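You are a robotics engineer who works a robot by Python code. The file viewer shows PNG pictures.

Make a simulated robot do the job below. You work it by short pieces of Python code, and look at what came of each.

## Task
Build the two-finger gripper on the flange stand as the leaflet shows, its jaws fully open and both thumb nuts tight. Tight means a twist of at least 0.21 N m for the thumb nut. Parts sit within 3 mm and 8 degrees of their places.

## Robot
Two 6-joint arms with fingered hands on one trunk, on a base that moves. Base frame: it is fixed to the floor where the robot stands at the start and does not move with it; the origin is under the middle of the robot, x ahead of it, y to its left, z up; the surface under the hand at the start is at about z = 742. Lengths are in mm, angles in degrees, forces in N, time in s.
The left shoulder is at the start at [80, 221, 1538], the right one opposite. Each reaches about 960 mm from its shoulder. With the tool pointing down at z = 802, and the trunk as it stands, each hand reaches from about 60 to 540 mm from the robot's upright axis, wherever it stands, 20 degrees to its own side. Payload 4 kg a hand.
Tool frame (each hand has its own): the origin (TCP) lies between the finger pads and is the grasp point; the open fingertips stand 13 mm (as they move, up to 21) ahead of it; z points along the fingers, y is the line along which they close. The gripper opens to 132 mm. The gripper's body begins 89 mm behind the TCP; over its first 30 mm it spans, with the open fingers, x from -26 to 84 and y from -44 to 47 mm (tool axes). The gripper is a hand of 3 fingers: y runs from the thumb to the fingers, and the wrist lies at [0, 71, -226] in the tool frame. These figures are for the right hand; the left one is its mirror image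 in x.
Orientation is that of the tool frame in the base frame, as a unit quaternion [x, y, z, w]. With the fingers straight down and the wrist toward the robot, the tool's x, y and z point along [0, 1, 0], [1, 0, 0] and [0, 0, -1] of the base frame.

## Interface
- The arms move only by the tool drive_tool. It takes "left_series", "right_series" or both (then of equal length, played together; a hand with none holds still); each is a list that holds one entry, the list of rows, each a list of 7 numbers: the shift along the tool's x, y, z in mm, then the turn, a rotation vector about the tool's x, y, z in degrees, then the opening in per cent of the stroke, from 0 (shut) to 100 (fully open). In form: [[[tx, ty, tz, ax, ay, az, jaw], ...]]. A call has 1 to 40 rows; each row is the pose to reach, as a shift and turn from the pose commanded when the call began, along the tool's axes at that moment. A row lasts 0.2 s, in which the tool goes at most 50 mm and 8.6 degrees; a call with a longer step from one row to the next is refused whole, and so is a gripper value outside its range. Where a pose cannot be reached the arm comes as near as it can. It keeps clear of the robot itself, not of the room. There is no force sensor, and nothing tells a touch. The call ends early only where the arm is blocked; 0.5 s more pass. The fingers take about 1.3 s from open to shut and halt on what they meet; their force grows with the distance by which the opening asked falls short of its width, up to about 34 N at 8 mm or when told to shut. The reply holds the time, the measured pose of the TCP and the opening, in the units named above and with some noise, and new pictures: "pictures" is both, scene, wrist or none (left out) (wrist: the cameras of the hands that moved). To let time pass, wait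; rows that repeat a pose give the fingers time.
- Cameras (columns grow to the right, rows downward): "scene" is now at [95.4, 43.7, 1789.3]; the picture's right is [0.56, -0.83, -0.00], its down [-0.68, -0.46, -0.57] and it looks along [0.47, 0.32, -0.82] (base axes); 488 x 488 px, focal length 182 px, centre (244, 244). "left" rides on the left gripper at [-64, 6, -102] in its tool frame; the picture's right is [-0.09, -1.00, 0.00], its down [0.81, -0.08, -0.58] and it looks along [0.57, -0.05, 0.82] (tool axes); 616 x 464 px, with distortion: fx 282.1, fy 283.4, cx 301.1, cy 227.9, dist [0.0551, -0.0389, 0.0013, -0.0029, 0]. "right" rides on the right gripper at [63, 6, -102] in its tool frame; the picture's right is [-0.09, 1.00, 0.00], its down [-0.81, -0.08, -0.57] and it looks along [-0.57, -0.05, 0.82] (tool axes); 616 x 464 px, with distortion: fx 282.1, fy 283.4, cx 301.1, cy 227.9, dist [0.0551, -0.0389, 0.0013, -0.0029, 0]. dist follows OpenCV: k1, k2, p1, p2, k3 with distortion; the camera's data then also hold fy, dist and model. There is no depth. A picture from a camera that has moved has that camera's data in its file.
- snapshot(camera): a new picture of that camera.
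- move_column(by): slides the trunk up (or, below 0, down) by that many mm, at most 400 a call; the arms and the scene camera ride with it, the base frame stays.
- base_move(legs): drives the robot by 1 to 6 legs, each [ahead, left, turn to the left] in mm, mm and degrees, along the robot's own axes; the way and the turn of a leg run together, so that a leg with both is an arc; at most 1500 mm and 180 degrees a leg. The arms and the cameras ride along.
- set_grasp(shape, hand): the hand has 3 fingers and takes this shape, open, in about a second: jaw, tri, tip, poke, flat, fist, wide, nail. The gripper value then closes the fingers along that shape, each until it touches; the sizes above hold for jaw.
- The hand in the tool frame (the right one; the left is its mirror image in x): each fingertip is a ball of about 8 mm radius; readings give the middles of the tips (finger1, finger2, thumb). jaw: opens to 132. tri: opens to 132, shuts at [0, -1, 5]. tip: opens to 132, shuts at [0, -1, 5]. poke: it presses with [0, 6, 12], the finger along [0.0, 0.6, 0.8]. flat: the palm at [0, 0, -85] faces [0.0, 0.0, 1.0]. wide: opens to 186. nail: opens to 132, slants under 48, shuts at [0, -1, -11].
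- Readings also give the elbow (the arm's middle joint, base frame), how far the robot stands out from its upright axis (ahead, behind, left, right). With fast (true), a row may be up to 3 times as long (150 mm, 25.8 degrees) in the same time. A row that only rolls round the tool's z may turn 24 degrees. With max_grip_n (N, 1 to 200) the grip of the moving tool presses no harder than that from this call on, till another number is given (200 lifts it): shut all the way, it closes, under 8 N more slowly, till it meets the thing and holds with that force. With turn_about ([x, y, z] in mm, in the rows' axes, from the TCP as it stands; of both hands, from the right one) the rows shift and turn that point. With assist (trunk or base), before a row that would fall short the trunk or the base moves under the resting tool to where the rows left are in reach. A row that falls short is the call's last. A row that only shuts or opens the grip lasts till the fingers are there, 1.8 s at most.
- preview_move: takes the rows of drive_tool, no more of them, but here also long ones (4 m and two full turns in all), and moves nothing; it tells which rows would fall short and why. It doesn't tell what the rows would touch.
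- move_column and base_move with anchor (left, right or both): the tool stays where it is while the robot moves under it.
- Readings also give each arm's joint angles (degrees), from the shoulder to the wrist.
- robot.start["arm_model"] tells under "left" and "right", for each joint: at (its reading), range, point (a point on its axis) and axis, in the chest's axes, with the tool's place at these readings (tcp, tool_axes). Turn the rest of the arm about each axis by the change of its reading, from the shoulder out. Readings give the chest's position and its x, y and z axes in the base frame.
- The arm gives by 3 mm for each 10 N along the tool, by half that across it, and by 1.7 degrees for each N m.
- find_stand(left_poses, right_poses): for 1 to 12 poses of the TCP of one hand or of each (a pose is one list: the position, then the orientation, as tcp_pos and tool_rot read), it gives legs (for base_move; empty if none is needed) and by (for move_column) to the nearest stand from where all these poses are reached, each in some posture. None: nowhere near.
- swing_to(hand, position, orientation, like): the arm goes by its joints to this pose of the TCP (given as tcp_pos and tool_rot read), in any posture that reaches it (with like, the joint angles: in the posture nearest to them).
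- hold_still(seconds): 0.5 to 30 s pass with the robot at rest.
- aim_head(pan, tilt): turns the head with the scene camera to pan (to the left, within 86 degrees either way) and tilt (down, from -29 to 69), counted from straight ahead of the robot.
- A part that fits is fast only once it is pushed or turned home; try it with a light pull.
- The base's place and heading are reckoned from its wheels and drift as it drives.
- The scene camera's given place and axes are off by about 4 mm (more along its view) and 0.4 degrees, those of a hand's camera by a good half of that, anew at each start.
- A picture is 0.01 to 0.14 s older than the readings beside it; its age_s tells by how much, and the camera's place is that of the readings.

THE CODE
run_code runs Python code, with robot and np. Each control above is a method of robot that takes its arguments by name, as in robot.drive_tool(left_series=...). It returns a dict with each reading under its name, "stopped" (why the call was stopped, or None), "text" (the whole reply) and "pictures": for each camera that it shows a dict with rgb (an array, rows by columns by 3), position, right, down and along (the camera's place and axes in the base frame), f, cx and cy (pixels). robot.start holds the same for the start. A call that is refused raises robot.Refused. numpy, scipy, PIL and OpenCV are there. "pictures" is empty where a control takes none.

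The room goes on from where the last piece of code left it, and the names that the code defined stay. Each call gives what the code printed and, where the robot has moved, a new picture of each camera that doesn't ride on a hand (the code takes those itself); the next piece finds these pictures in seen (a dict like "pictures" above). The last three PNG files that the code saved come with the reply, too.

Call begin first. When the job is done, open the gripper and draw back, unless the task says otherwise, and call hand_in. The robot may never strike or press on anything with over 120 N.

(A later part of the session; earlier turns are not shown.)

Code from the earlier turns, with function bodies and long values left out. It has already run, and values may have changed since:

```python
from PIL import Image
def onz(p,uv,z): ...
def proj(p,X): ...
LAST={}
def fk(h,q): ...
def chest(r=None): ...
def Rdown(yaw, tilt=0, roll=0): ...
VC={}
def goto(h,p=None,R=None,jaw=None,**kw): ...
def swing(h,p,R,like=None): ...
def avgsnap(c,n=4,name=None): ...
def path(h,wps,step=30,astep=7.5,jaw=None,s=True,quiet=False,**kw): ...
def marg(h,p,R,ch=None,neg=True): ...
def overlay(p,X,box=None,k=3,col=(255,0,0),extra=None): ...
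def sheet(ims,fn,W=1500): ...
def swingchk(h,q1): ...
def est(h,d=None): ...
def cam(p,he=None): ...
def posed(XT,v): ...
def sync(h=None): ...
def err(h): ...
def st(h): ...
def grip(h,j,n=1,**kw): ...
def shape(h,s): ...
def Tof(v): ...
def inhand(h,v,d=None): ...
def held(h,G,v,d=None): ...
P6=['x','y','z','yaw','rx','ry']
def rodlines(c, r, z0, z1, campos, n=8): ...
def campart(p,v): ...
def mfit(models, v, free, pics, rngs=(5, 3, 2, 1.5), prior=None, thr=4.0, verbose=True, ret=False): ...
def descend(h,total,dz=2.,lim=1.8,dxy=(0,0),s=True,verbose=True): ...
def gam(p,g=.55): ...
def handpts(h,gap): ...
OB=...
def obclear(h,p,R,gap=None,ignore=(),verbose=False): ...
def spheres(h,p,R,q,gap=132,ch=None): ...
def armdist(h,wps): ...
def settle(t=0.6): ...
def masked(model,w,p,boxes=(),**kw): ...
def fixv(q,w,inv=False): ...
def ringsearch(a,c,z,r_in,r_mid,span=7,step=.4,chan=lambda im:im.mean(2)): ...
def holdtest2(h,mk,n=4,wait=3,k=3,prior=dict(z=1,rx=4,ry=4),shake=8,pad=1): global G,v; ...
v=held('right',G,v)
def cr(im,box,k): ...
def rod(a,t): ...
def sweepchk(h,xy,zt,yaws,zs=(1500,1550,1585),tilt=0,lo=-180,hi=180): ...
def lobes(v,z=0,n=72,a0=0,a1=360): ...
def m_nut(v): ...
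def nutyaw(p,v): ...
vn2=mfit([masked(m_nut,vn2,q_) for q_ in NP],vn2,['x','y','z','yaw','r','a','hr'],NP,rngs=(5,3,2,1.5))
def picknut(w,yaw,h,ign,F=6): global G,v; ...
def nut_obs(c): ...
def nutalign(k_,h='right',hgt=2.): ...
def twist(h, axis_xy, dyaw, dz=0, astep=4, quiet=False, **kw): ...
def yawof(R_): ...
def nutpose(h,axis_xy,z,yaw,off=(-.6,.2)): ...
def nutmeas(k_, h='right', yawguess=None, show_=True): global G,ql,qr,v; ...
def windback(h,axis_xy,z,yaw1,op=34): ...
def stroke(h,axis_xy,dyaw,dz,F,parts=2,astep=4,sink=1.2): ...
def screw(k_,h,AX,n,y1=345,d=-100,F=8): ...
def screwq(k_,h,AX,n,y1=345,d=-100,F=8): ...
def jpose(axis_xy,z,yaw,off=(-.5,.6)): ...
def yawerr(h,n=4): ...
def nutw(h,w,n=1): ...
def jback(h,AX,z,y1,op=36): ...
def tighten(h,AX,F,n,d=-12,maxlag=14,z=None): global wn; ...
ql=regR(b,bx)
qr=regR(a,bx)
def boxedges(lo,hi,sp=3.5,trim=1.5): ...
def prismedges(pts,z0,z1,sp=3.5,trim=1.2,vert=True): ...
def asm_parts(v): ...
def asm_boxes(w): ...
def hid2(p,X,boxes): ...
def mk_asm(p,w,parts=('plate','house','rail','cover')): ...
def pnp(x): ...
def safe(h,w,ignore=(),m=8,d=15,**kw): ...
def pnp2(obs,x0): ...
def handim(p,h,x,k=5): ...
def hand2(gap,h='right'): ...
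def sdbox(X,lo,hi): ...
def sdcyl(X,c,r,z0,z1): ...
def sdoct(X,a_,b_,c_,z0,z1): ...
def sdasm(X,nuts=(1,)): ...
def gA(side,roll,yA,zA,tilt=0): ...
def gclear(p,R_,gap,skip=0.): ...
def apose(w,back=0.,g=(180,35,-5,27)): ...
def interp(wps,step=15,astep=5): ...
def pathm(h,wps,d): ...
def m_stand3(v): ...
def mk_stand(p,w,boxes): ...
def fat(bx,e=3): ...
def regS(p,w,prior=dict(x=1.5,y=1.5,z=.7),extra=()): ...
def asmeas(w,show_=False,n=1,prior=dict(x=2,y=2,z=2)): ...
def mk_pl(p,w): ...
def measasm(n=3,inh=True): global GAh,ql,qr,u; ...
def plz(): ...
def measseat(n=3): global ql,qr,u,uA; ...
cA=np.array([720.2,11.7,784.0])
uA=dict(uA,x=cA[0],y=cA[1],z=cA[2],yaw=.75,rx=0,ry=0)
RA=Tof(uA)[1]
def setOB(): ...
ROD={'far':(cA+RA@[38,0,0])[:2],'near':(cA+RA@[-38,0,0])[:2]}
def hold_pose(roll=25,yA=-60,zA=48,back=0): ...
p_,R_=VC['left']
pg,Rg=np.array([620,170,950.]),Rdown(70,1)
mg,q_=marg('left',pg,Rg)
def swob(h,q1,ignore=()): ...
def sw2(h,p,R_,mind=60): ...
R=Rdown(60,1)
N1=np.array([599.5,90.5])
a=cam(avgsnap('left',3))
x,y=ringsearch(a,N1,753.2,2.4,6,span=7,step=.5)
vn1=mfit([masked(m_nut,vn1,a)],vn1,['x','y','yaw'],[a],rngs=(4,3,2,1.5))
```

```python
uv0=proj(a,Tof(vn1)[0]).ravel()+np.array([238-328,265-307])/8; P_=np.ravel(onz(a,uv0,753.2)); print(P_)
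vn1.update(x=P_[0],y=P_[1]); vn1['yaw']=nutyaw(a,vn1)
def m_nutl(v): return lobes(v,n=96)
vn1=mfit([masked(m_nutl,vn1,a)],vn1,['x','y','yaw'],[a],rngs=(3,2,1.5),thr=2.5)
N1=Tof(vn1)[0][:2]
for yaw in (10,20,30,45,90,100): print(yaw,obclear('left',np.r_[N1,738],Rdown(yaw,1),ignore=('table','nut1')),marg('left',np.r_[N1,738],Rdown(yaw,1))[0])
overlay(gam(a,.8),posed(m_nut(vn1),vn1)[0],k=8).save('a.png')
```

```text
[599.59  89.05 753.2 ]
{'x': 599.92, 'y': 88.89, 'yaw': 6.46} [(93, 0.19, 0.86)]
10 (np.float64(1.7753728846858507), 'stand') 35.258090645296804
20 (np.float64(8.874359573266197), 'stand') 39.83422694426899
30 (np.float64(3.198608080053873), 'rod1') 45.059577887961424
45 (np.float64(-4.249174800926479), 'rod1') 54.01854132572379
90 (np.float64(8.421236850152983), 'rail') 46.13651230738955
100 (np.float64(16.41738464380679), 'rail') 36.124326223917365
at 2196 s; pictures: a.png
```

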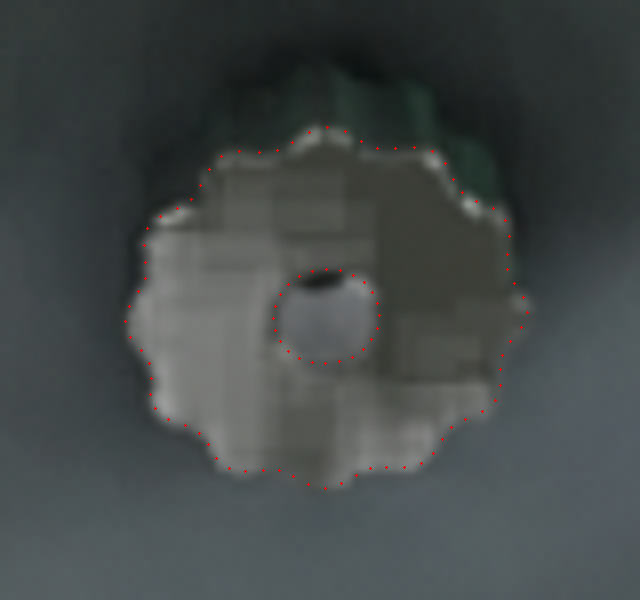

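```python
sweepchk('left',N1,740,range(120,271,15),zs=(1460,1500,1555),hi=0)
for k_ in ROD: sweepchk('left',ROD[k_],850,range(120,271,15),zs=(1500,1555),hi=0)
for yaw in (100,105,150,165,180,200): print(yaw,obclear('left',np.r_[N1,738],Rdown(yaw,1),ignore=('table','nut1')),marg('left',np.r_[N1,738],Rdown(yaw,1)))
for roll in (20,25,30):
    ph,Rh=hold_pose(roll); mg,qh=marg('right',ph,Rh); Y,ry_=spheres('right',ph,Rh,qh,55); Y2,r2=handpts('right',55); Y2=Y2@Rh.T+ph
    for k_ in ROD:
        o_=[]
        for yaw in range(135,256,15):
            p_,R_=np.r_[ROD[k_],849.5],Rdown(yaw,1); X,r_=handpts('left',36); X=X+np.c_[0*r_,0*r_,-15*np.clip((X[:,2]+90)/70,0,1)]; X=X@R_.T+p_; mg2,q2=marg('left',p_,R_)
            X3,r3=spheres('left',p_,R_,q2,36); d1=(np.linalg.norm(X[:,None]-Y2[None],axis=2)-r_[:,None]-r2[None]).min(); d2=(np.linalg.norm(X3[6:,None]-Y[None,6:],axis=2)-r3[6:,None]-ry_[None,6:]).min()
            o_.append('%d:%d/%d'%(yaw,d1,d2))
        print(roll,k_,' '.join(o_))
```

```text
left [600.  89.] 1460 120:10/-34/-161 135:31/-41/-132 150:27/-52/-112 165:25/-63/-97 180:24/-74/-85 195:24/-84/-74 210:22/-92/-64 225:14/-100/-53 240:8/-106/-42 255:3/-111/-30 270:0/-114/-18
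left [600.  89.] 1500 120:13/-28/-158 135:31/-36/-127 150:27/-47/-107 165:25/-58/-92 180:24/-69/-80 195:24/-78/-70 210:25/-87/-60 225:20/-94/-49 240:15/-99/-39 255:10/-104/-28 270:8/-106/-16
left [600.  89.] 1555 120:21/-18/-150 135:31/-28/-115 150:27/-40/-96 165:25/-51/-83 180:24/-61/-72 195:24/-70/-62 210:25/-78/-53 225:26/-84/-43 240:25/-89/-34 255:22/-92/-24 270:20/-94/-14
left [758.  12.] 1500 120:-7/48/-12 135:3/-48/-168 150:25/-53/-146 165:44/-60/-127 180:45/-69/-112 195:35/-79/-98 210:26/-88/-86 225:17/-97/-74 240:10/-104/-62 255:3/-111/-50 270:-1/-116/-36
left [758.  12.] 1555 120:-6/39/-14 135:5/-39/-166 150:30/-44/-141 165:48/-52/-121 180:46/-61/-105 195:43/-71/-92 210:34/-80/-80 225:25/-89/-68 240:18/-96/-56 255:13/-101/-44 270:9/-105/-32
left [682.  11.] 1500 120:-6/-48/-178 135:17/-50/-154 150:38/-57/-133 165:37/-66/-117 180:35/-76/-103 195:28/-86/-91 210:19/-95/-79 225:11/-103/-68 240:3/-111/-55 255:-2/-117/-42 270:-6/-121/-29
left [682.  11.] 1555 120:-5/-38/-177 135:21/-42/-150 150:39/-49/-128 165:37/-59/-111 180:35/-69/-97 195:35/-79/-84 210:27/-87/-73 225:19/-95/-62 240:12/-102/-50 255:7/-107/-38 270:3/-111/-25
100 (np.float64(16.41738464380679), 'rail') (np.float64(36.124326223917365), array([-64.17, -14.43,   0.  ,  70.52,  33.63, -19.13, 135.88]))
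105 (np.float64(14.739533316462712), 'plate') (np.float64(19.85411244116625), array([-65.94, -14.62,   0.  ,  70.68,  21.91, -16.46, 152.15]))
150 (np.float64(2.2673980719039424), 'stand') (np.float64(26.739989721555077), array([-80.26, -11.85,   0.  ,  68.46, -51.54, -39.9 , -93.69]))
165 (np.float64(-0.02744498783096816), 'stand') (np.float64(24.26811371662913), array([-82.73,  -9.48,   0.  ,  66.39, -50.62, -51.51, -81.27]))
180 (np.float64(7.3322581452185815), 'stand') (np.float64(23.17034137210237), array([-83.83,  -6.71,   0.  ,  63.78, -47.52, -61.85, -70.91]))
200 (np.float64(20.37087159425744), 'stand') (np.float64(23.511428432414988), array([-83.49,  -2.72,   0.  ,  59.7 , -41.58, -73.41, -58.22]))
20 far 135:27/16 150:21/15 165:17/15 180:18/14 195:19/4 210:15/-9 225:10/-18 240:8/-18 255:10/-10
20 near 135:10/17 150:13/16 165:17/16 180:21/15 195:13/-3 210:6/-19 225:3/-31 240:-3/-45 255:-8/-51
25 far 135:31/26 150:31/25 165:27/25 180:26/24 195:30/23 210:26/8 225:23/0 240:18/-2 255:12/2
25 near 135:20/27 150:24/26 165:28/26 180:27/24 195:21/6 210:15/-8 225:5/-19 240:1/-25 255:1/-31
30 far 135:35/36 150:41/35 165:37/35 180:35/34 195:36/34 210:30/27 225:25/17 240:20/14 255:14/15
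30 near 135:24/37 150:30/36 165:36/36 180:29/31 195:22/13 210:16/0 225:7/-8 240:3/-13 255:7/-11
at 2196 s; pictures: none, as the robot has not moved
```

```python
sync('left'); p_,R_=VC['left']; safe('left',[(np.r_[N1+[0,30],880],R_),(np.array([620,190,975.]),Rdown(70,1))],step=20)
sw2('left',np.array([620,190,960.]),Rdown(205,1))
R=Rdown(205,1); safe('left',[(np.r_[N1+[0,30],880],R),(np.r_[N1,785],R)],step=15); settle(.6)
a=cam(avgsnap('left',3)); vn1=mfit([masked(m_nutl,vn1,a)],vn1,['x','y','yaw'],[a],rngs=(6,4,3,2,1.5),thr=2.5)
overlay(gam(a,.8),posed(m_nut(vn1),vn1)[0],k=8).save('a.png')
```

```text
margin 21.6 leaflet 146 obst 35 j6 60 q [-30. -33.   0. 125.  41. -85. 100.]
armdist 147
left p [617.06 190.21 974.22] err [-2.94  0.21 -0.78] [-0.17 -0.08 -0.04] gap 39.7 q [-31 -34   0 126  40 -84 100]
swing 171 912 (np.float64(115.27712758439255), 'pegL') 92
left p [620.11 188.87 960.41] err [ 0.11 -1.13  0.41] [-0.08 -0.1  -0.13] gap 39.7 q [-74 -28   0 121 -41 -98 -84]
margin 18.2 leaflet 143 obst 18 j6 83 q [-83.  -7.   0.  74. -39. -83. -62.]
armdist 44
left p [599.51  89.34 782.92] err [-0.41  0.45 -2.08] [ 0.09 -0.12 -0.09] gap 39.7 q [-84  -7   0  73 -39 -84 -61]
{'x': 598.88, 'y': 89.92, 'yaw': 6.26} [(96, 0.2, 0.99)]
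at 2207 s; pictures: scene, a.png
```

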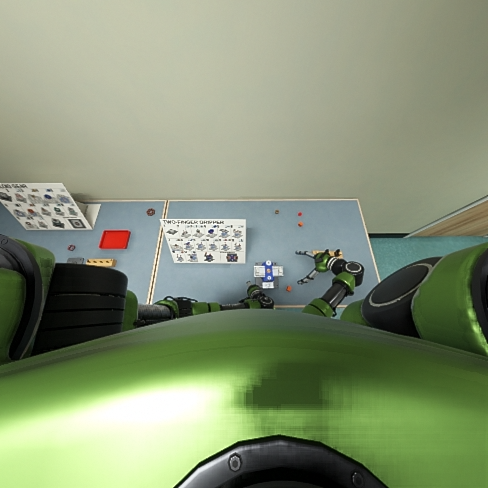

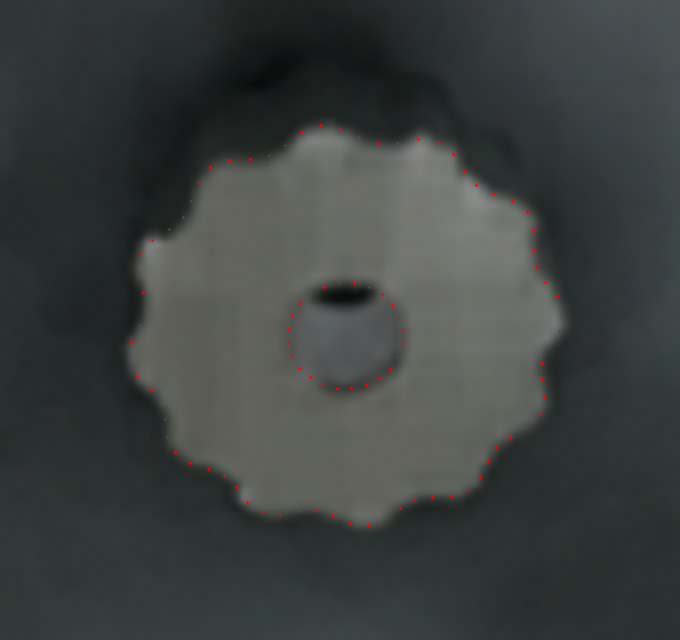

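```python
picknut(vn1,205,'left',('table','nut1'))
holdtest2('left',lambda c:m_nut,n=2,wait=2,k=8,prior=dict(z=1,rx=4,ry=4),shake=5); print(v)
```

```text
margin 24.3 leaflet 124 obst 25 j6 75 q [-83.  -2.   0.  58. -40. -75. -55.]
left at [600.26  90.28 755.91] err [ 0.11 -0.23 -0.11] [-0.26 -0.   -0.12] tries 3
{'x': 599.12, 'y': 89.81, 'yaw': 6.75} [(96, 0.25, 0.68)]
off [-0.06  1.27  2.69]
down 1.2 z 743.43 err [-0.54  0.37  0.63] [ 0.21 -0.23 -0.2 ] 39.7
down 2.4 z 742.56 err [0.17 0.34 0.96] [ 0.14 -0.3  -0.11] 39.7
(20.2, array([[-11.6,  18.8, -11.6],
       [ 11.8,  17.7, -11.1],
       [  1.2, -18.9, -11.9]]))
left p [599.88  89.58 743.39] err [-0.47 -0.8   1.03] [ 0.07 -0.23 -0.18] gap 20.1 q [-84  -2   0  61 -40 -77 -56]
{'x': 598.45, 'y': 89.08, 'yaw': 7.53} [(70, 0.3, 0.74)]
[-0.14  1.3  -9.84]
left p [600.07  90.74 748.97] err [-0.28  0.35  0.58] [ 0.15 -0.31 -0.18] gap 20.1 q [-84  -3   0  63 -40 -78 -56]
{'x': 598.36, 'y': 91.63, 'z': 758.33, 'yaw': 7.74, 'rx': 0.76, 'ry': -0.32} [(76, 0.37, 0.64)]
    [-0.2   1.38 -9.86] 20.0 [[-12.3, 17.5, -11.1], [12.2, 18.4, -10.5], [0.6, -18.9, -11.8]]
{'x': 598.49, 'y': 91.67, 'z': 757.76, 'yaw': 8.24, 'rx': 1.95, 'ry': -1.04} [(75, 0.4, 0.65)]
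    [-0.13  1.55 -9.88] 20.0 [[-12.3, 17.5, -11.1], [12.2, 18.4, -10.5], [0.6, -18.9, -11.8]]
{'x': 598.4928492709906, 'y': 91.66717353943373, 'z': 757.7609144446538, 'yaw': 8.2436022095859, 'rx': 1.9499322516702349, 'ry': -1.042562293150905, 'hr': 3.633952536854045, 'r': 13.256753321477019, 'a': 0.5528709480498571}
at 2224 s; pictures: scene, a.png
```

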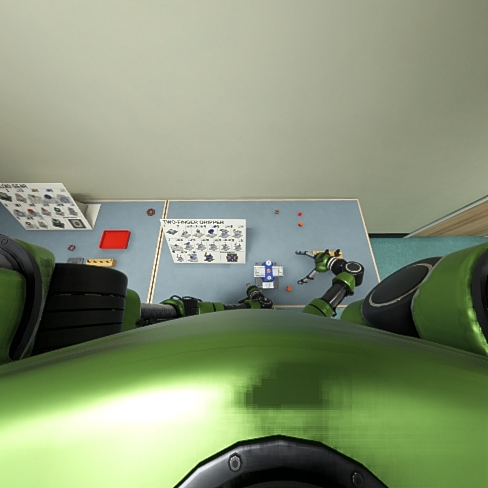

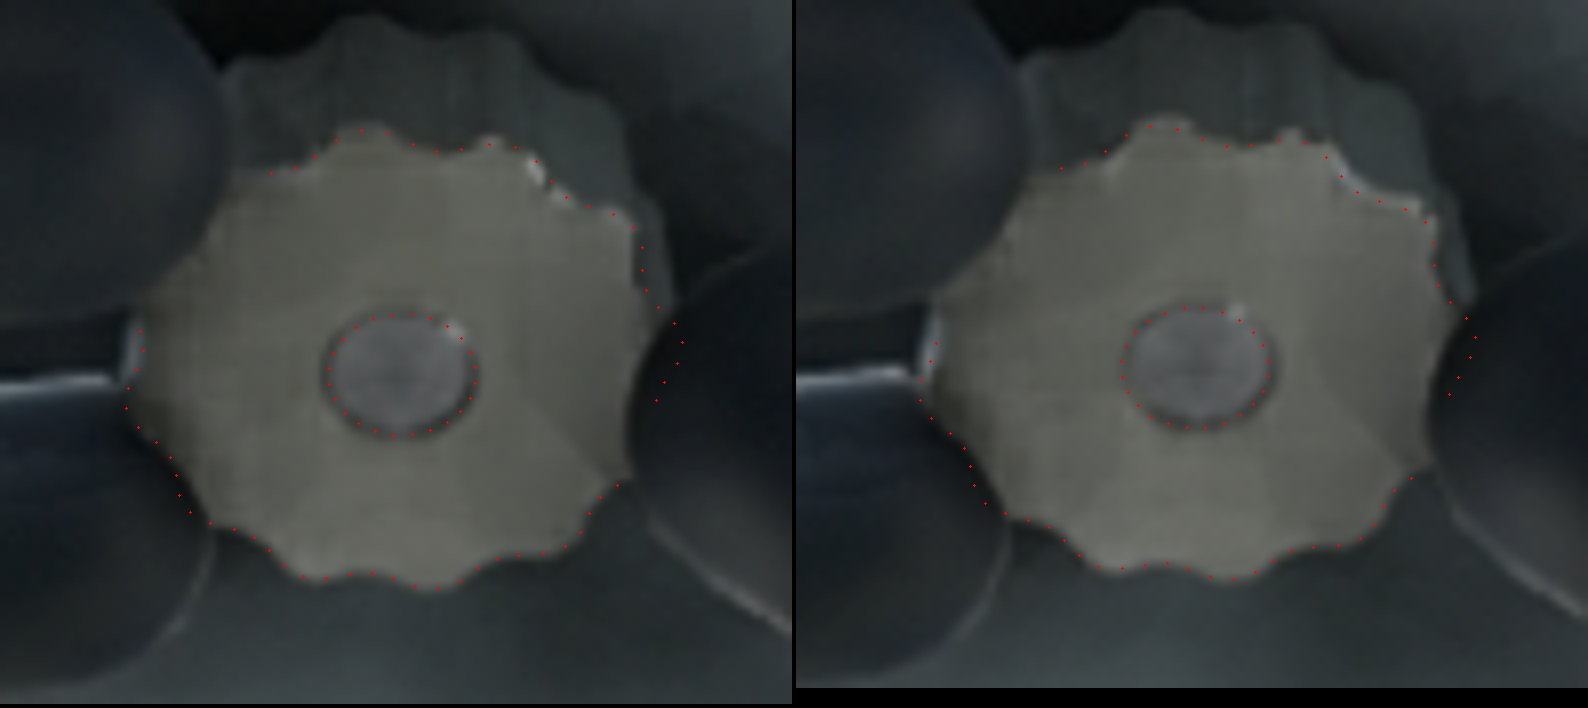

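```python
p_,R_=VC['left']; goto('left',np.r_[p_[:2],743.0],R_,s=False,step=2,quiet=True); settle(.5); st('left')
grip('left',38/1.32); settle(.5)
descend('left',6,1.2,1.6,s=False)
p_,R_=VC['left']; e,_=err('left'); goto('left',p_+[0,0,max(0,e[2]-.6)],R_,s=False,step=2,quiet=True); settle(.5); st('left')
print(grip('left',0,max_grip_n=6)); settle(.6); st('left'); zt=est('left')[0][2]
a=cam(avgsnap('left',3)); v=mfit([masked(m_nut,dict(v,z=753.2,rx=0,ry=0,x=598.5,y=89.5),a)],dict(v,z=753.2,rx=0,ry=0,x=598.5,y=89.5),['x','y','yaw'],[a],rngs=(6,4,3,2,1.5)); G=inhand('left',v); print(G[0])
p_,R_=VC['left']; goto('left',np.r_[p_[:2],zt+5],R_,s=False,step=3); settle(.6)
holdtest2('left',lambda c:m_nut,n=2,wait=2,k=8,prior=dict(z=1,rx=4,ry=4),shake=5); print(v)
```

```text
left p [600.07  92.63 743.02] err [-0.28  2.24  0.02] [ 0.26 -0.33 -0.18] gap 20.0 q [-84  -3   0  61 -40 -77 -56]
down 1.2 z 742.49 err [-0.05  1.79  0.69] [ 0.2  -0.27 -0.19] 37.3
down 2.4 z 741.16 err [-0.47  0.75  0.56] [ 0.16 -0.27 -0.17] 37.3
down 3.6 z 739.84 err [0.   2.28 0.44] [ 0.25 -0.3  -0.16] 37.3
down 4.8 z 739.69 err [0.16 1.72 1.49] [ 0.31 -0.45 -0.1 ] 37.9
down 6.0 z 739.02 err [-0.05  1.35  2.02] [ 0.14 -0.33 -0.3 ] 38.0
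left p [600.03  91.66 739.88] err [-0.32  1.28  1.47] [ 0.19 -0.32 -0.18] gap 37.1 q [-84  -2   0  60 -40 -77 -55]
(21.0, array([[-11.7,  18.1, -10.6],
       [ 11.9,  18.2,  -9.7],
       [  0. , -20.6, -12. ]]))
left p [599.94  92.69 738.94] err [-0.41  2.3   0.52] [ 0.25 -0.3  -0.16] gap 21.3 q [-84  -2   0  60 -40 -77 -55]
{'x': 598.96, 'y': 93.3, 'yaw': 10.07} [(85, 0.39, 0.65)]
[ -1.     0.29 -14.27]
left p [599.89  91.07 743.9 ] err [-0.46  0.68 -0.04] [ 0.19 -0.27 -0.14] gap 21.1 q [-84  -3   0  61 -40 -78 -56]
{'x': 598.59, 'y': 91.19, 'z': 757.63, 'yaw': 9.88, 'rx': 1.14, 'ry': -0.6} [(89, 0.37, 0.67)]
    [ -0.7    0.8  -13.76] 21.1 [[-11.7, 18.1, -10.6], [12.0, 17.5, -10.7], [-0.9, -19.3, -13.1]]
{'x': 600.16, 'y': 91.66, 'z': 757.46, 'yaw': 9.81, 'rx': 0.41, 'ry': 1.7} [(85, 0.24, 0.71)]
    [ -0.83  -0.25 -13.53] 20.2 [[-11.7, 18.1, -10.6], [12.0, 17.9, -10.8], [0.3, -19.8, -12.1]]
{'x': 600.1585034007278, 'y': 91.66205857784314, 'z': 757.4637682919067, 'yaw': 9.81138913233161, 'rx': 0.40994196234871144, 'ry': 1.7015357360954468, 'hr': 3.633952536854045, 'r': 13.256753321477019, 'a': 0.5528709480498571}
at 2241 s; pictures: scene, a.png
```

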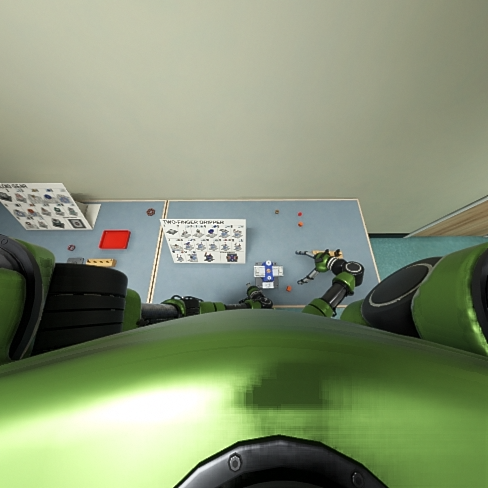

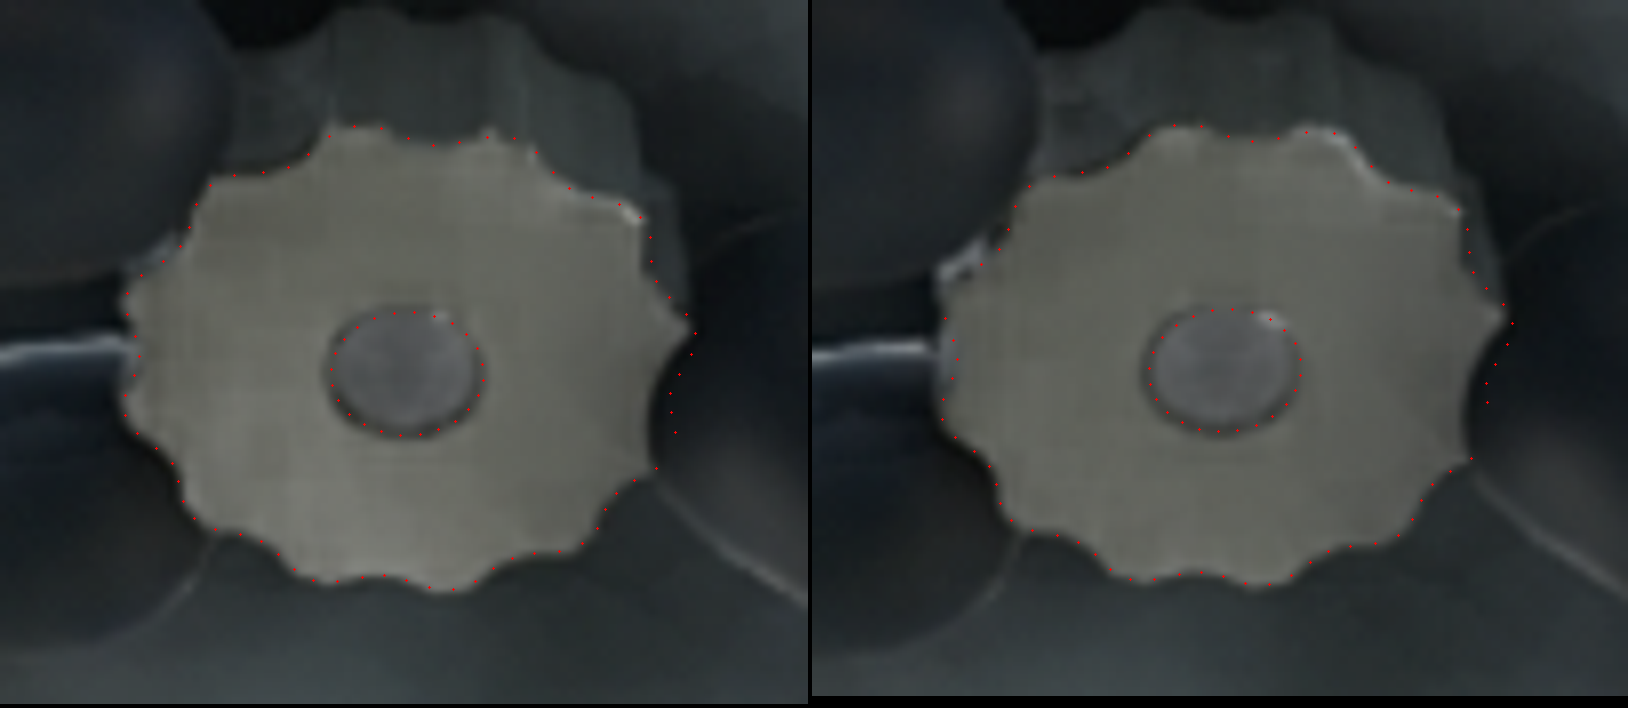

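```python
ROD={'far':np.array([757.95,12.2]),'near':np.array([682.0,11.4])}
def regM(p,parts=('house','rail','cover'),prior=dict(x=1.2,y=1.2,z=.6,yaw=.4),boxes=(),verbose=True):
    m0=mk_asm(p,uA,parts); X=posed(m0(uA),uA)[0]; keep=~hid2(p,X,boxes) if len(boxes) else np.ones(len(X),bool)
    def m(v): X,T=m0(v); return X[keep],T[keep]
    w=mfit([m],uA,list(prior),[p],rngs=(4,3,2,1.5),prior=prior,thr=3,verbose=False)
    c1,R1=Tof(w); c0,R0=Tof(uA); c1=c1+R1@[0,0,60]; c0=c0+R0@[0,0,60]; dR=R0@R1.T; q=dict(p); q['position']=c0+dR@(p['position']-c1)
    for k in ('right','down','along'): q[k]=dR@p[k]
    q['fix']=(c0,c1,dR); q['shift']=c0-c1; q['refm']=m
    if verbose: print('regM',p['h'],c0-c1,round(uA['yaw']-w['yaw'],2),len(m(uA)[0]))
    return q
def rodpts(q,k_): return posed(rodlines([0,0],3,853,859.5,q['position']-np.r_[ROD[k_],0],5),dict(x=ROD[k_][0],y=ROD[k_][1],z=0,yaw=0,rx=0,ry=0))[0]
def measnut(k_,h='left',obs=True):
    global v,G,qr,ql
    o='left' if h=='right' else 'right'
    a=cam(avgsnap(h,3)); b=cam(avgsnap(o,3)); w=held(h,G,v); w['H']=11.9; bx=[(w,np.array([-15,-15,-13.]),np.array([15,15,1.]))]
    qr,ql=regM(a,boxes=bx),regM(b,boxes=bx); v=fixv(qr,w)
    M=[masked(m_nut,v,qr,pad=-.5),masked(nut_obs(campart(ql,v)),v,ql,pad=0)]
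    v=mfit(M if obs else M[:1],v,P6,[qr,ql] if obs else [qr],rngs=(3,2,1.5),prior=dict(z=1,rx=3,ry=3),thr=3); G=inhand(h,fixv(qr,v,True))
    c,R_=Tof(v); print('nut bottom rel rod tip',c+R_@[0,0,-v['H']]-np.r_[ROD[k_],860.3],'G',G[0])
    sheet([overlay(gam(q,.7),np.r_[posed(mm(v),v)[0],rodpts(q,k_)],k=k,extra=posed(q['refm'](uA),uA)[0]) for q,mm,k in zip((qr,ql),M,(8,14))],'a.png',1900)
R=Rdown(205,1); p_,_=VC['left']; OB.pop('nut1')
path('left',[(np.r_[p_[:2],760],R)],s=False,step=5,quiet=True)
tp=np.r_[ROD['near'],860.3+12+11.9]-R@G[0]
safe('left',[(np.r_[p_[:2]+[0,15],830],R),(np.r_[p_[:2]+[15,0],888],R),(np.r_[tp[:2],888],R),(tp,R)],ignore=('table','rod1','cover'),step=10); settle(.6); measnut('near',obs=False)
```

```text
margin 19.6 leaflet 142 obst 16 j6 82 q [-72.   2.   0.  79. -40. -88. -79.]
armdist 19
left p [683.51   8.32 870.88] err [ 1.17 -2.32  0.22] [0.09 0.23 0.22] gap 20.6 q [-72   3   0  78 -40 -89 -79]
regM left [ 0.29  0.79 -0.71] -0.12 298
regM right [-0.47 -1.02 -0.32] -0.02 374
{'x': 683.46, 'y': 9.01, 'z': 883.06, 'yaw': 10.75, 'rx': 1.12, 'ry': 0.12} [(89, 0.2, 0.84)]
nut bottom rel rod tip [ 1.39 -2.17 10.86] G [ -0.03   0.19 -12.89]
at 2249 s; pictures: scene, a.png
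```

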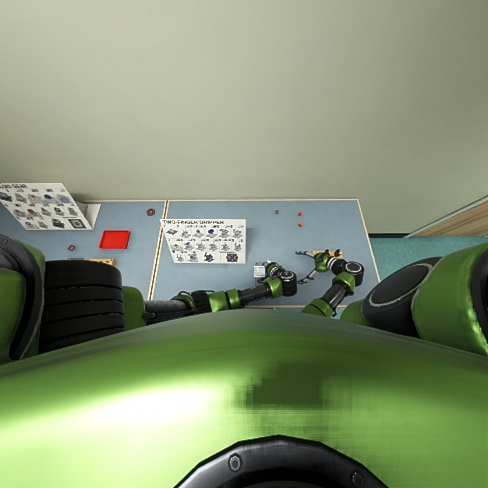

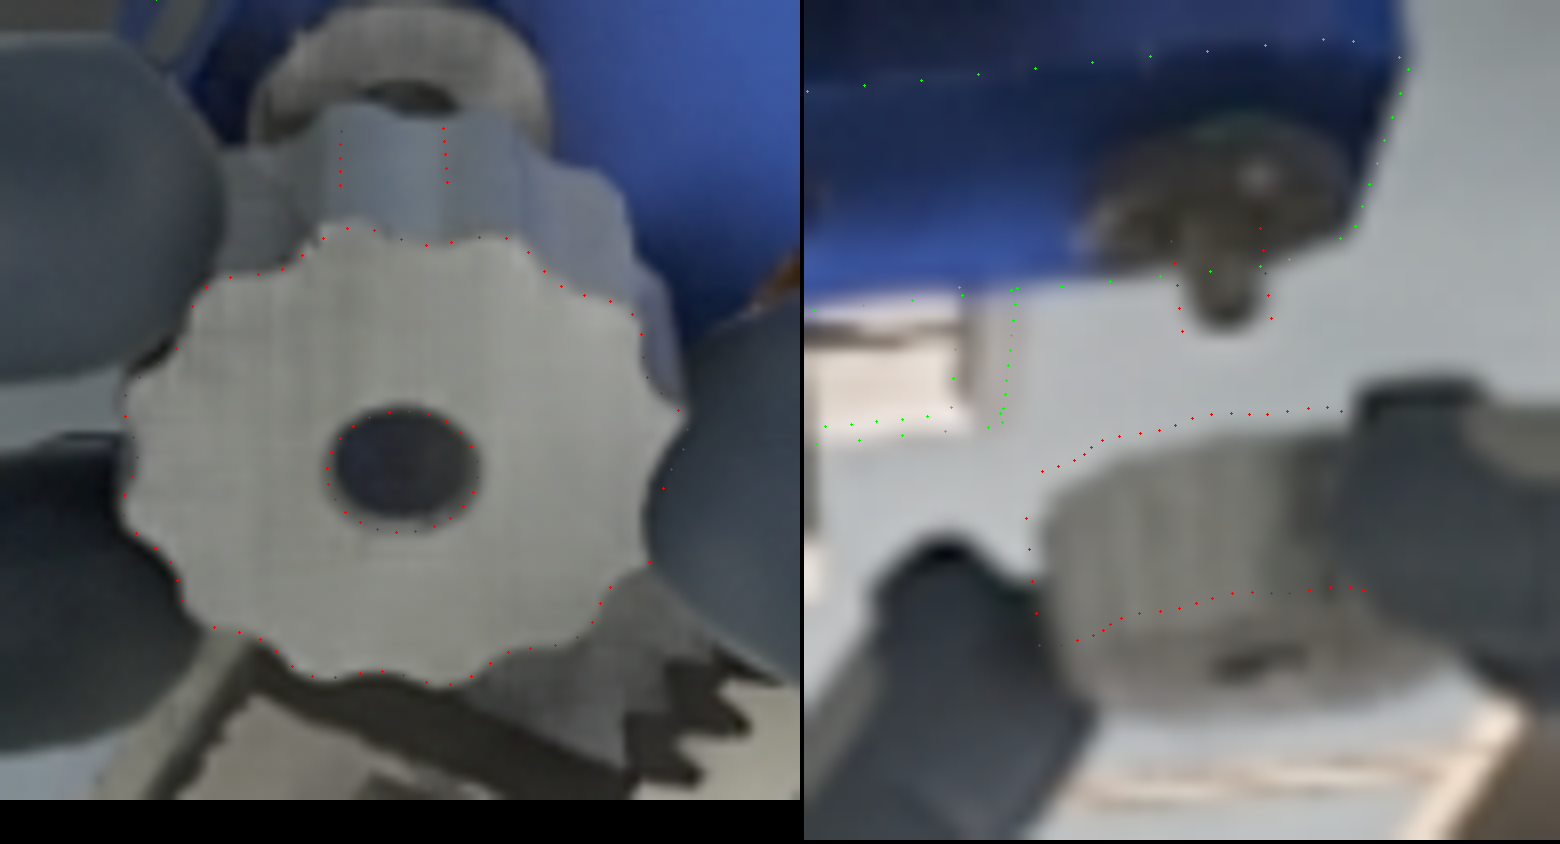

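```python
measnut('near')
nutalign('near','left',2.5)
```

```text
regM left [ 0.22  0.9  -0.48] -0.13 298
regM right [-0.46 -1.06 -0.32] -0.01 374
{'x': 683.11, 'y': 9.66, 'z': 884.14, 'yaw': 10.63, 'rx': 1.82, 'ry': 0.51} [(90, 0.27, 0.79), (39, 0.3, 0.85)]
nut bottom rel rod tip [ 0.94 -1.39 11.94] G [ -0.63   0.2  -13.74]
regM left [-0.15  0.41 -0.1 ] -0.06 306
regM right [-0.49 -0.99 -0.25] -0.01 356
{'x': 680.93, 'y': 12.62, 'z': 874.52, 'yaw': 10.72, 'rx': 0.85, 'ry': -0.64} [(89, 0.28, 0.85), (35, 0.33, 0.8)]
nut bottom rel rod tip [-0.98  1.42  2.32] G [ -0.92   0.44 -13.56]
regM left [ 0.12 -0.19 -0.56] -0.16 303
regM right [-0.48 -1.01 -0.22] 0.07 346
{'x': 682.3, 'y': 10.49, 'z': 874.55, 'yaw': 10.74, 'rx': 1.04, 'ry': -0.75} [(89, 0.33, 0.81), (36, 0.31, 0.61)]
nut bottom rel rod tip [ 0.41 -0.67  2.35] G [ -1.37   0.43 -14.23]
regM left [-0.19  0.51 -0.8 ] -0.12 305
regM right [-0.5  -0.98 -0.24] 0.07 352
{'x': 682.25, 'y': 10.5, 'z': 874.59, 'yaw': 10.67, 'rx': 0.72, 'ry': -0.83} [(89, 0.3, 0.85), (35, 0.41, 0.74)]
nut bottom rel rod tip [ 0.39 -0.72  2.39] G [ -1.18   0.41 -13.96]
at 2253 s; pictures: scene, a.png
```

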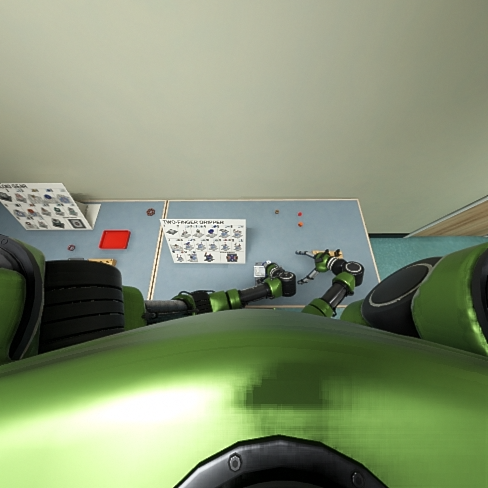

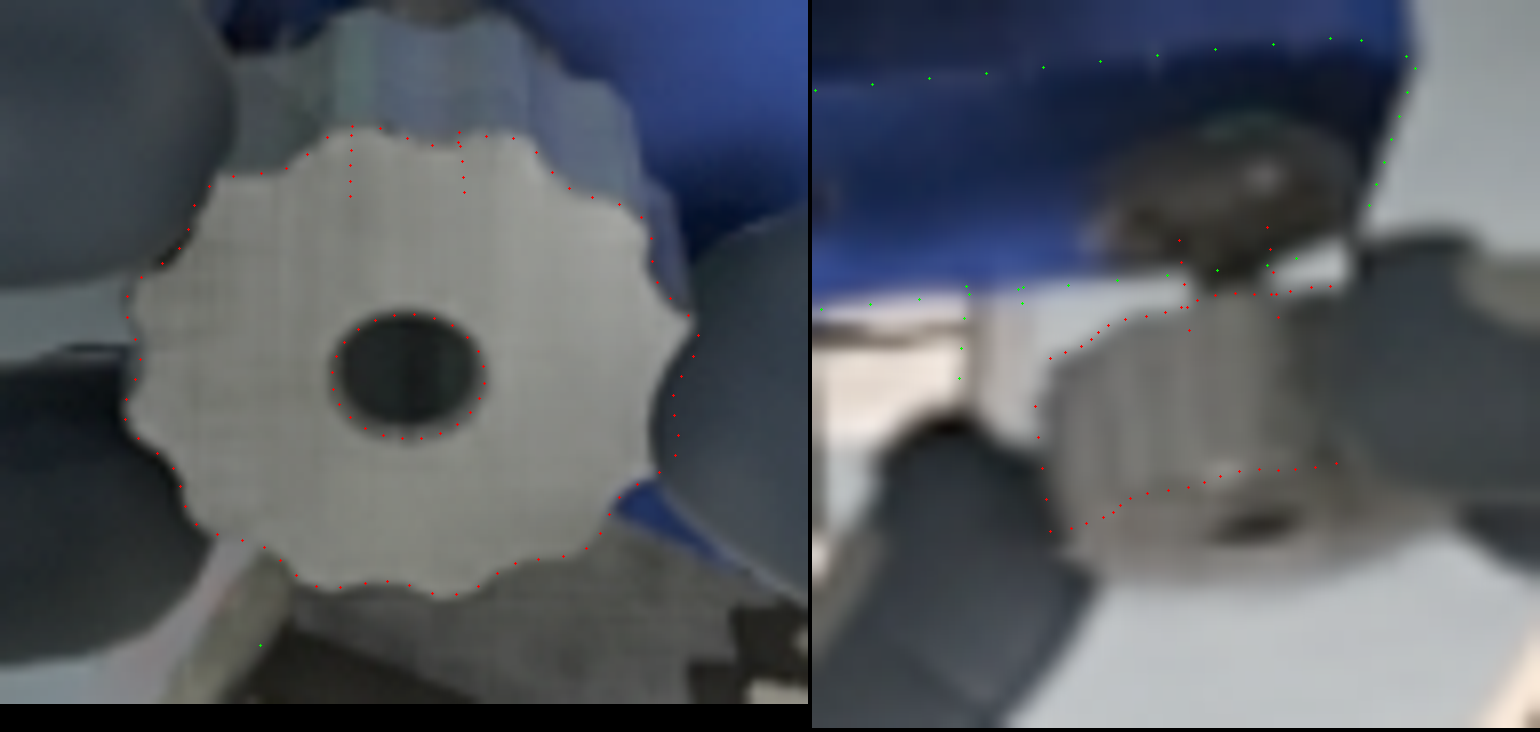

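```python
ok=descend('left',8.4,1.2,1.4,dxy=(-.4,.8)); print(ok); measnut('near')
```

```text
down 1.2 z 860.55 err [-1.6  -0.08  0.31] [-0.05  0.07 -0.03] 20.0
down 2.4 z 858.94 err [-1.42  0.63 -0.09] [-0.01 -0.02 -0.03] 20.1
down 3.6 z 857.79 err [-1.59  1.1  -0.05] [ 0.05  0.01 -0.01] 20.5
down 4.8 z 856.77 err [-1.61  1.15  0.13] [ 0.1   0.03 -0.  ] 20.5
down 6.0 z 855.54 err [-0.74  0.97  0.11] [0.04 0.15 0.03] 20.2
down 7.2 z 855.01 err [-0.95  0.7   0.78] [-0.08  0.11 -0.03] 21.1
down 8.4 z 854.49 err [-1.21  1.26  1.45] [ 0.01  0.13 -0.03] 21.2
False
regM left [ 1.04 -0.14  0.09] 0.04 312
regM right [-0.21 -0.91 -0.29] 0.22 334
{'x': 682.57, 'y': 11.35, 'z': 868.29, 'yaw': 11.91, 'rx': 1.08, 'ry': 0.56} [(89, 0.33, 0.8), (41, 0.3, 0.76)]
nut bottom rel rod tip [ 0.41  0.15 -3.9 ] G [ -0.5    0.   -13.72]
at 2260 s; pictures: scene, a.png
```

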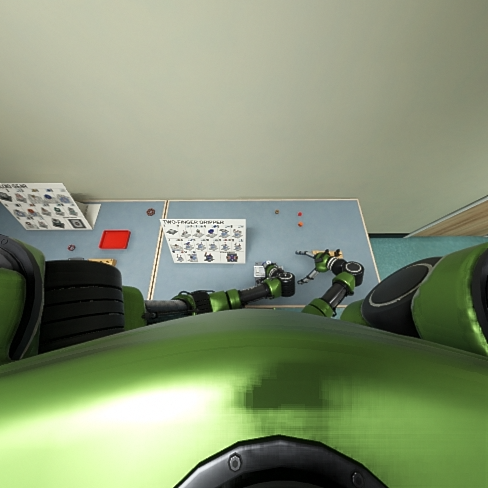

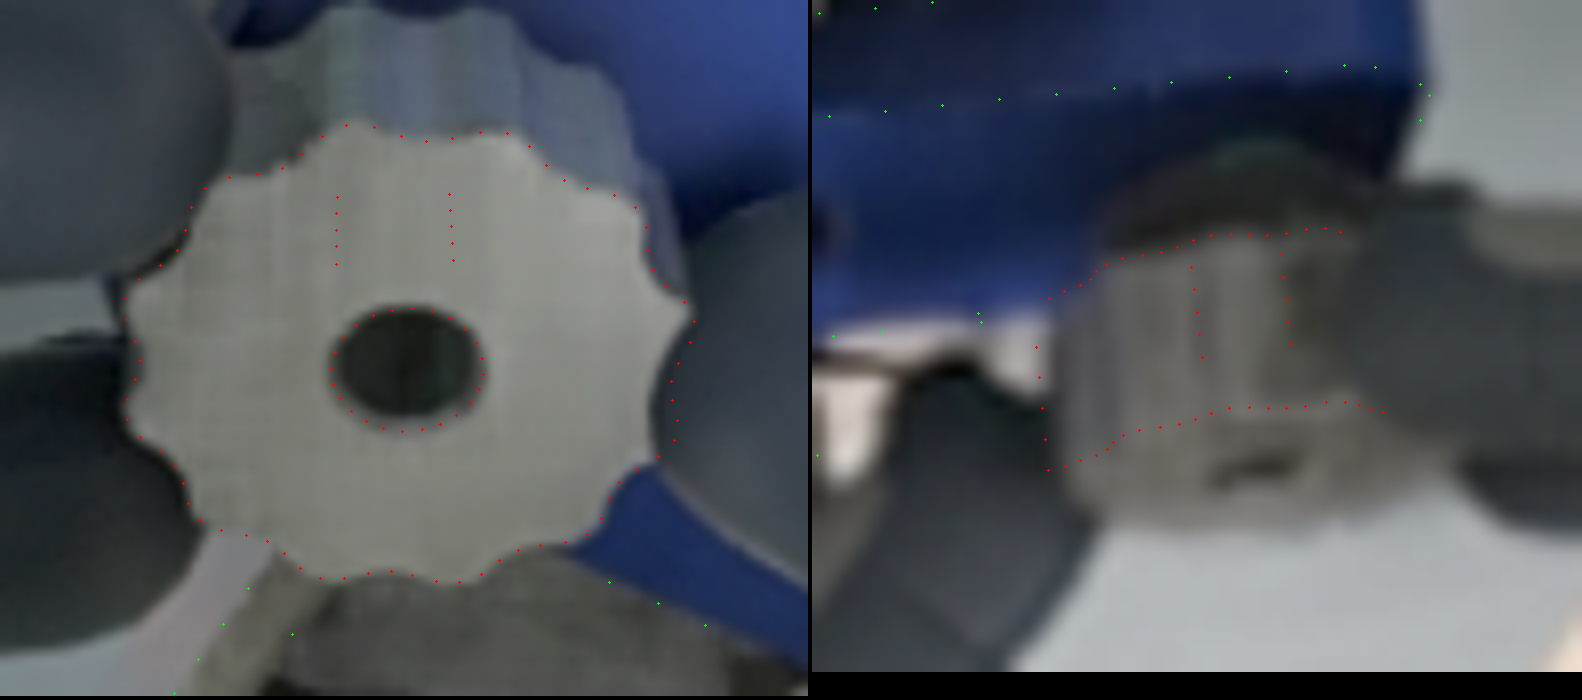

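```python
ax=(VC['left'][0]+VC['left'][1]@G[0])[:2]; print(ax)
for i in range(3):
    twist('left',ax,-18,-.15,astep=3); e,_=err('left'); assert np.hypot(*e[:2])<3 and LAST['left_finger_gap']>17
measnut('near'); print(inhand('left',v)[0], est('left')[0]+est('left')[1]@G[0])
```

```text
[682.7   10.27]
twist -18 z 854.63 err [-0.43  0.94  1.75] [-0.01 -0.18 -0.19] gap 21.4 j7 -90.7
twist -18 z 854.83 err [-0.2   0.46  2.1 ] [ 0.08 -0.14 -0.16] gap 21.0 j7 -106.2
twist -18 z 854.2 err [-0.04  0.65  1.62] [ 0.05 -0.28  0.14] gap 21.5 j7 -125.0
regM left [-0.54  0.7   0.3 ] -0.21 196
regM right [-0.15 -0.84 -0.31] 0.14 333
{'x': 681.95, 'y': 11.4, 'z': 868.15, 'yaw': -40.49, 'rx': -0.22, 'ry': 0.39} [(90, 0.3, 0.81), (42, 0.21, 0.83)]
nut bottom rel rod tip [-0.14  0.02 -4.05] G [ -0.16  -0.07 -13.64]
[ -0.63   0.8  -13.96] [682.5   10.56 867.84]
at 2267 s; pictures: scene, a.png
```

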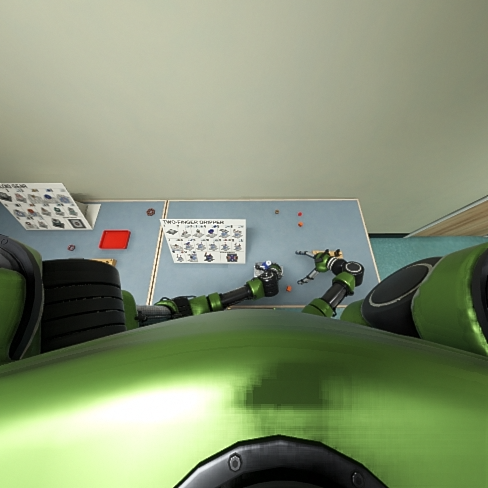

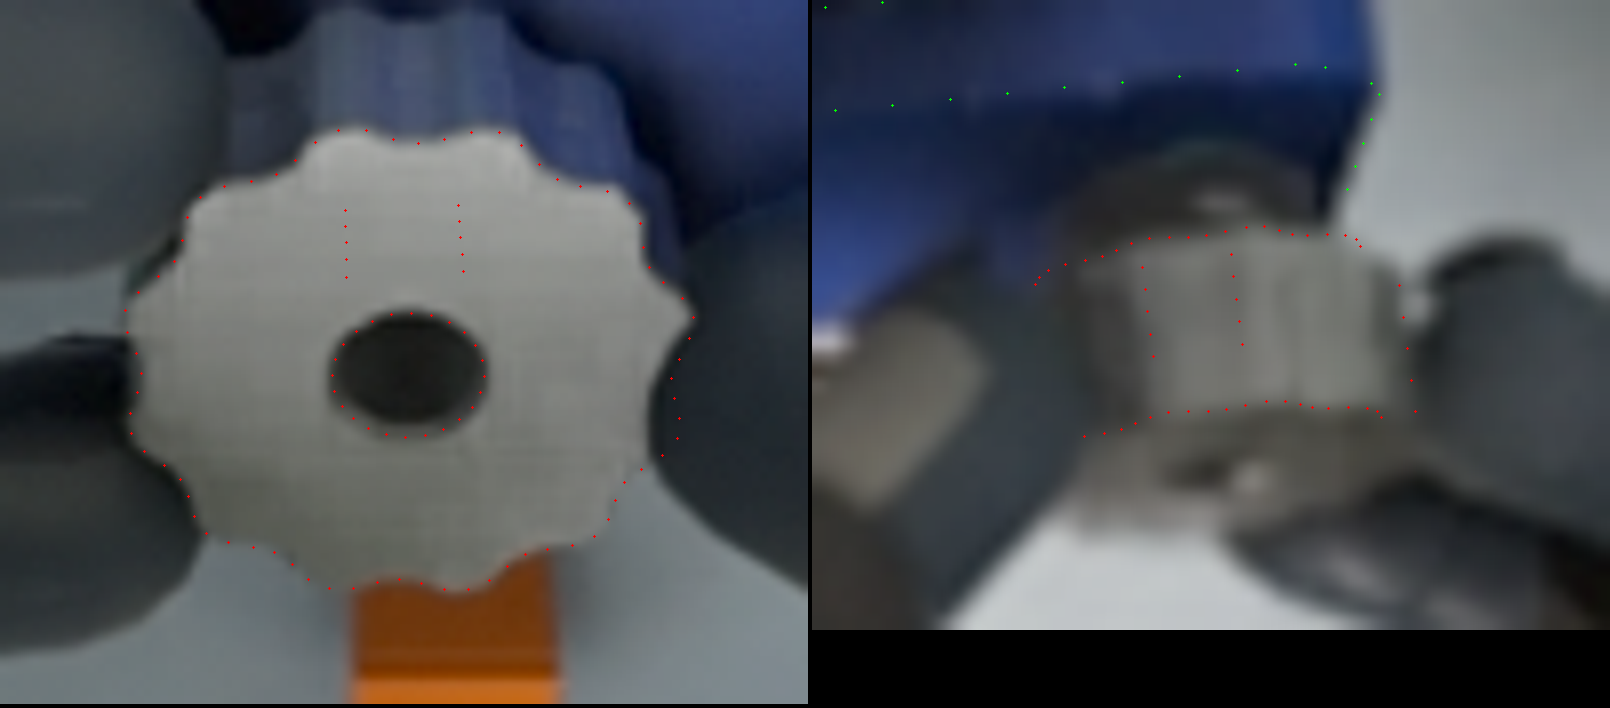

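```python
import time; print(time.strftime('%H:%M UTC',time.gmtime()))
p_,R_=VC['left']; goto('left',p_+[0,0,1.4],R_,s=False,step=2,quiet=True); grip('left',34/1.32); settle(.5); st('left')
print(grip('right',75/1.32,max_grip_n=12))
HP=(22,-57,48.2)
safe('right',[hold_pose(*HP,back=70)],step=12,ignore=('rail','pegR'),d=12); settle(.6)
a=cam(avgsnap('right',3)); q_=regM(a); SR=q_['shift']; print(armdist('right',[hold_pose(*HP)]),obclear('right',*hold_pose(*HP),gap=55,verbose=True))
overlay(gam(q_,.8),posed(q_['refm'](uA),uA)[0],k=2.5,box=(0,0,616,464)).save('a.png')
```

```text
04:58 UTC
left p [682.98  10.16 854.38] err [0.31 0.4  0.39] [ 0.01 -0.39  0.07] gap 34.4 q [ -69   -6    0   86  -34  -51 -125]
(73.9, array([[ 11.8,  44.6,   5.1],
       [-11.7,  44.5,   4.8],
       [ -0.1, -45.9,   4.2]]))
margin 24.6 leaflet 202 obst 58 j6 52 q [ 22. -31.   0. 110.  40. -52. 147.]
armdist 34
STOPPED None [('right hand out of reach, approached as far as the arm can', "row 4 (row 4: the arm would meet the robot's body; short by 9.0 mm and 3.0 degrees)")]
right p [ 722.54 -100.68  908.99] err [  1.22 -27.4    7.53] [ 9.07  0.44 -0.13] gap 74.6 q [ 39 -26   0 106  50 -69 138]
Traceback (most recent call last):
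  File "code301", line 5, in <module>
    safe('right',[hold_pose(*HP,back=70)],step=12,ignore=('rail','pegR'),d=12); settle(.6)
    ~~~~^^^^^^^^^^^^^^^^^^^^^^^^^^^^^^^^^^^^^^^^^^^^^^^^^^^^^^^^^^^^^^^^^^^^^^
  File "code263", line 3, in safe
    return path(h,w,**kw)
  File "code16", line 13, in path
    print('STOPPED',r['stopped'],[(k,r[k]) for k in odd]); st(h); raise RuntimeError('stopped')
                                                                  ^^^^^^^^^^^^^^^^^^^^^^^^^^^^^
RuntimeError: stopped
at 2272 s; pictures: scene
```

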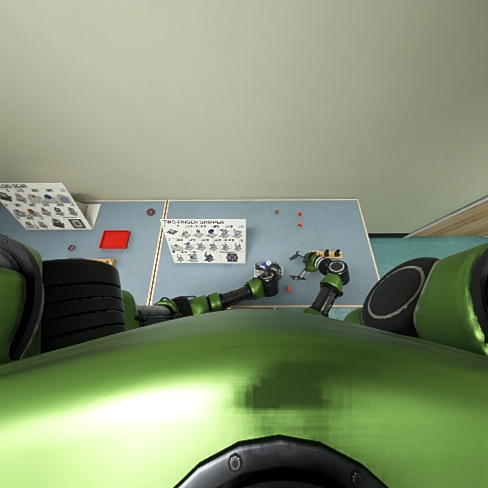

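```python
def bodyok(h,q): s_=1 if h=='right' else 1; return not(q[0]>3 and q[1]<-23.5)
def posem(h,p,R_,d):
    mg,q=marg(h,p-d,R_)
    if q is None: return -99,None
    if not bodyok(h,q): mg=min(mg,q[1]+23.5)
    return min(mg,abs(q[5])-10),q
cz=chest()[0][2]; res=[]
for du in (-60,-30,0,40):
  for dv in (-160,-120,-80,-40,0,40):
    for z_ in (1480,1520,1560,1585):
        d=np.array([du,dv,z_-cz]); r1=[posem('right',*hold_pose(*HP,back=bk),d) for bk in (0,60)]; mr=min(x[0] for x in r1)
        if mr>3 and abs(r1[0][1][6]-r1[1][1][6])<60:
            ml=[min(posem('left',np.r_[ROD[k_],850],Rdown(y,1),d)[0] for y in ys) for k_,ys in (('near',(140,165,192)),('far',(145,175,205)))]
            res.append((round(min(mr,*ml)),du,dv,z_,round(mr),np.round(ml),r1[0][1].round()))
res.sort(key=lambda x:-x[0])
for r_ in res[:14]: print(r_)
```

```text
(24, -30, 40, 1585, 33, array([27., 24.]), array([ 23., -20.,   0.,  86.,  49., -44., 135.]))
(22, -60, 40, 1585, 29, array([25., 22.]), array([ 20., -17.,   0.,  84.,  47., -42., 139.]))
(20, -60, 40, 1560, 26, array([23., 20.]), array([ 20., -18.,   0.,  90.,  44., -45., 143.]))
(16, -60, 0, 1585, 20, array([21., 16.]), array([ 10., -18.,   0.,  85.,  43., -36., 148.]))
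(16, -60, 40, 1520, 21, array([20., 16.]), array([ 20., -21.,   0.,  98.,  40., -50., 149.]))
(14, -60, 40, 1480, 16, array([17., 14.]), array([ 20., -22.,   0., 106.,  37., -55., 154.]))
(13, -60, 0, 1560, 17, array([18., 13.]), array([ 10., -20.,   0.,  91.,  40., -39., 153.]))
(12, 40, -120, 1560, 14, array([27., 12.]), array([ -36.,  -30.,    0.,   97.,  -19.,  -24., -122.]))
(10, 40, -120, 1585, 10, array([24., 13.]), array([ -36.,  -28.,    0.,   91.,  -23.,  -20., -119.]))
(9, 40, -120, 1520, 19, array([25.,  9.]), array([ -36.,  -33.,    0.,  105.,  -16.,  -29., -126.]))
(8, -60, -40, 1585, 9, array([14.,  8.]), array([ -1., -18.,   0.,  85.,  36., -29., 162.]))
(8, 40, -120, 1480, 22, array([22.,  8.]), array([ -36.,  -35.,    0.,  114.,  -13.,  -35., -129.]))
(5, -60, -40, 1560, 5, array([12.,  7.]), array([ -1., -20.,   0.,  91.,  32., -33., 167.]))
(3, -60, -160, 1585, 13, array([3., 7.]), array([ -30.,  -14.,    0.,   81.,   -9.,  -23., -136.]))
at 2272 s; pictures: none, as the robot has not moved
```

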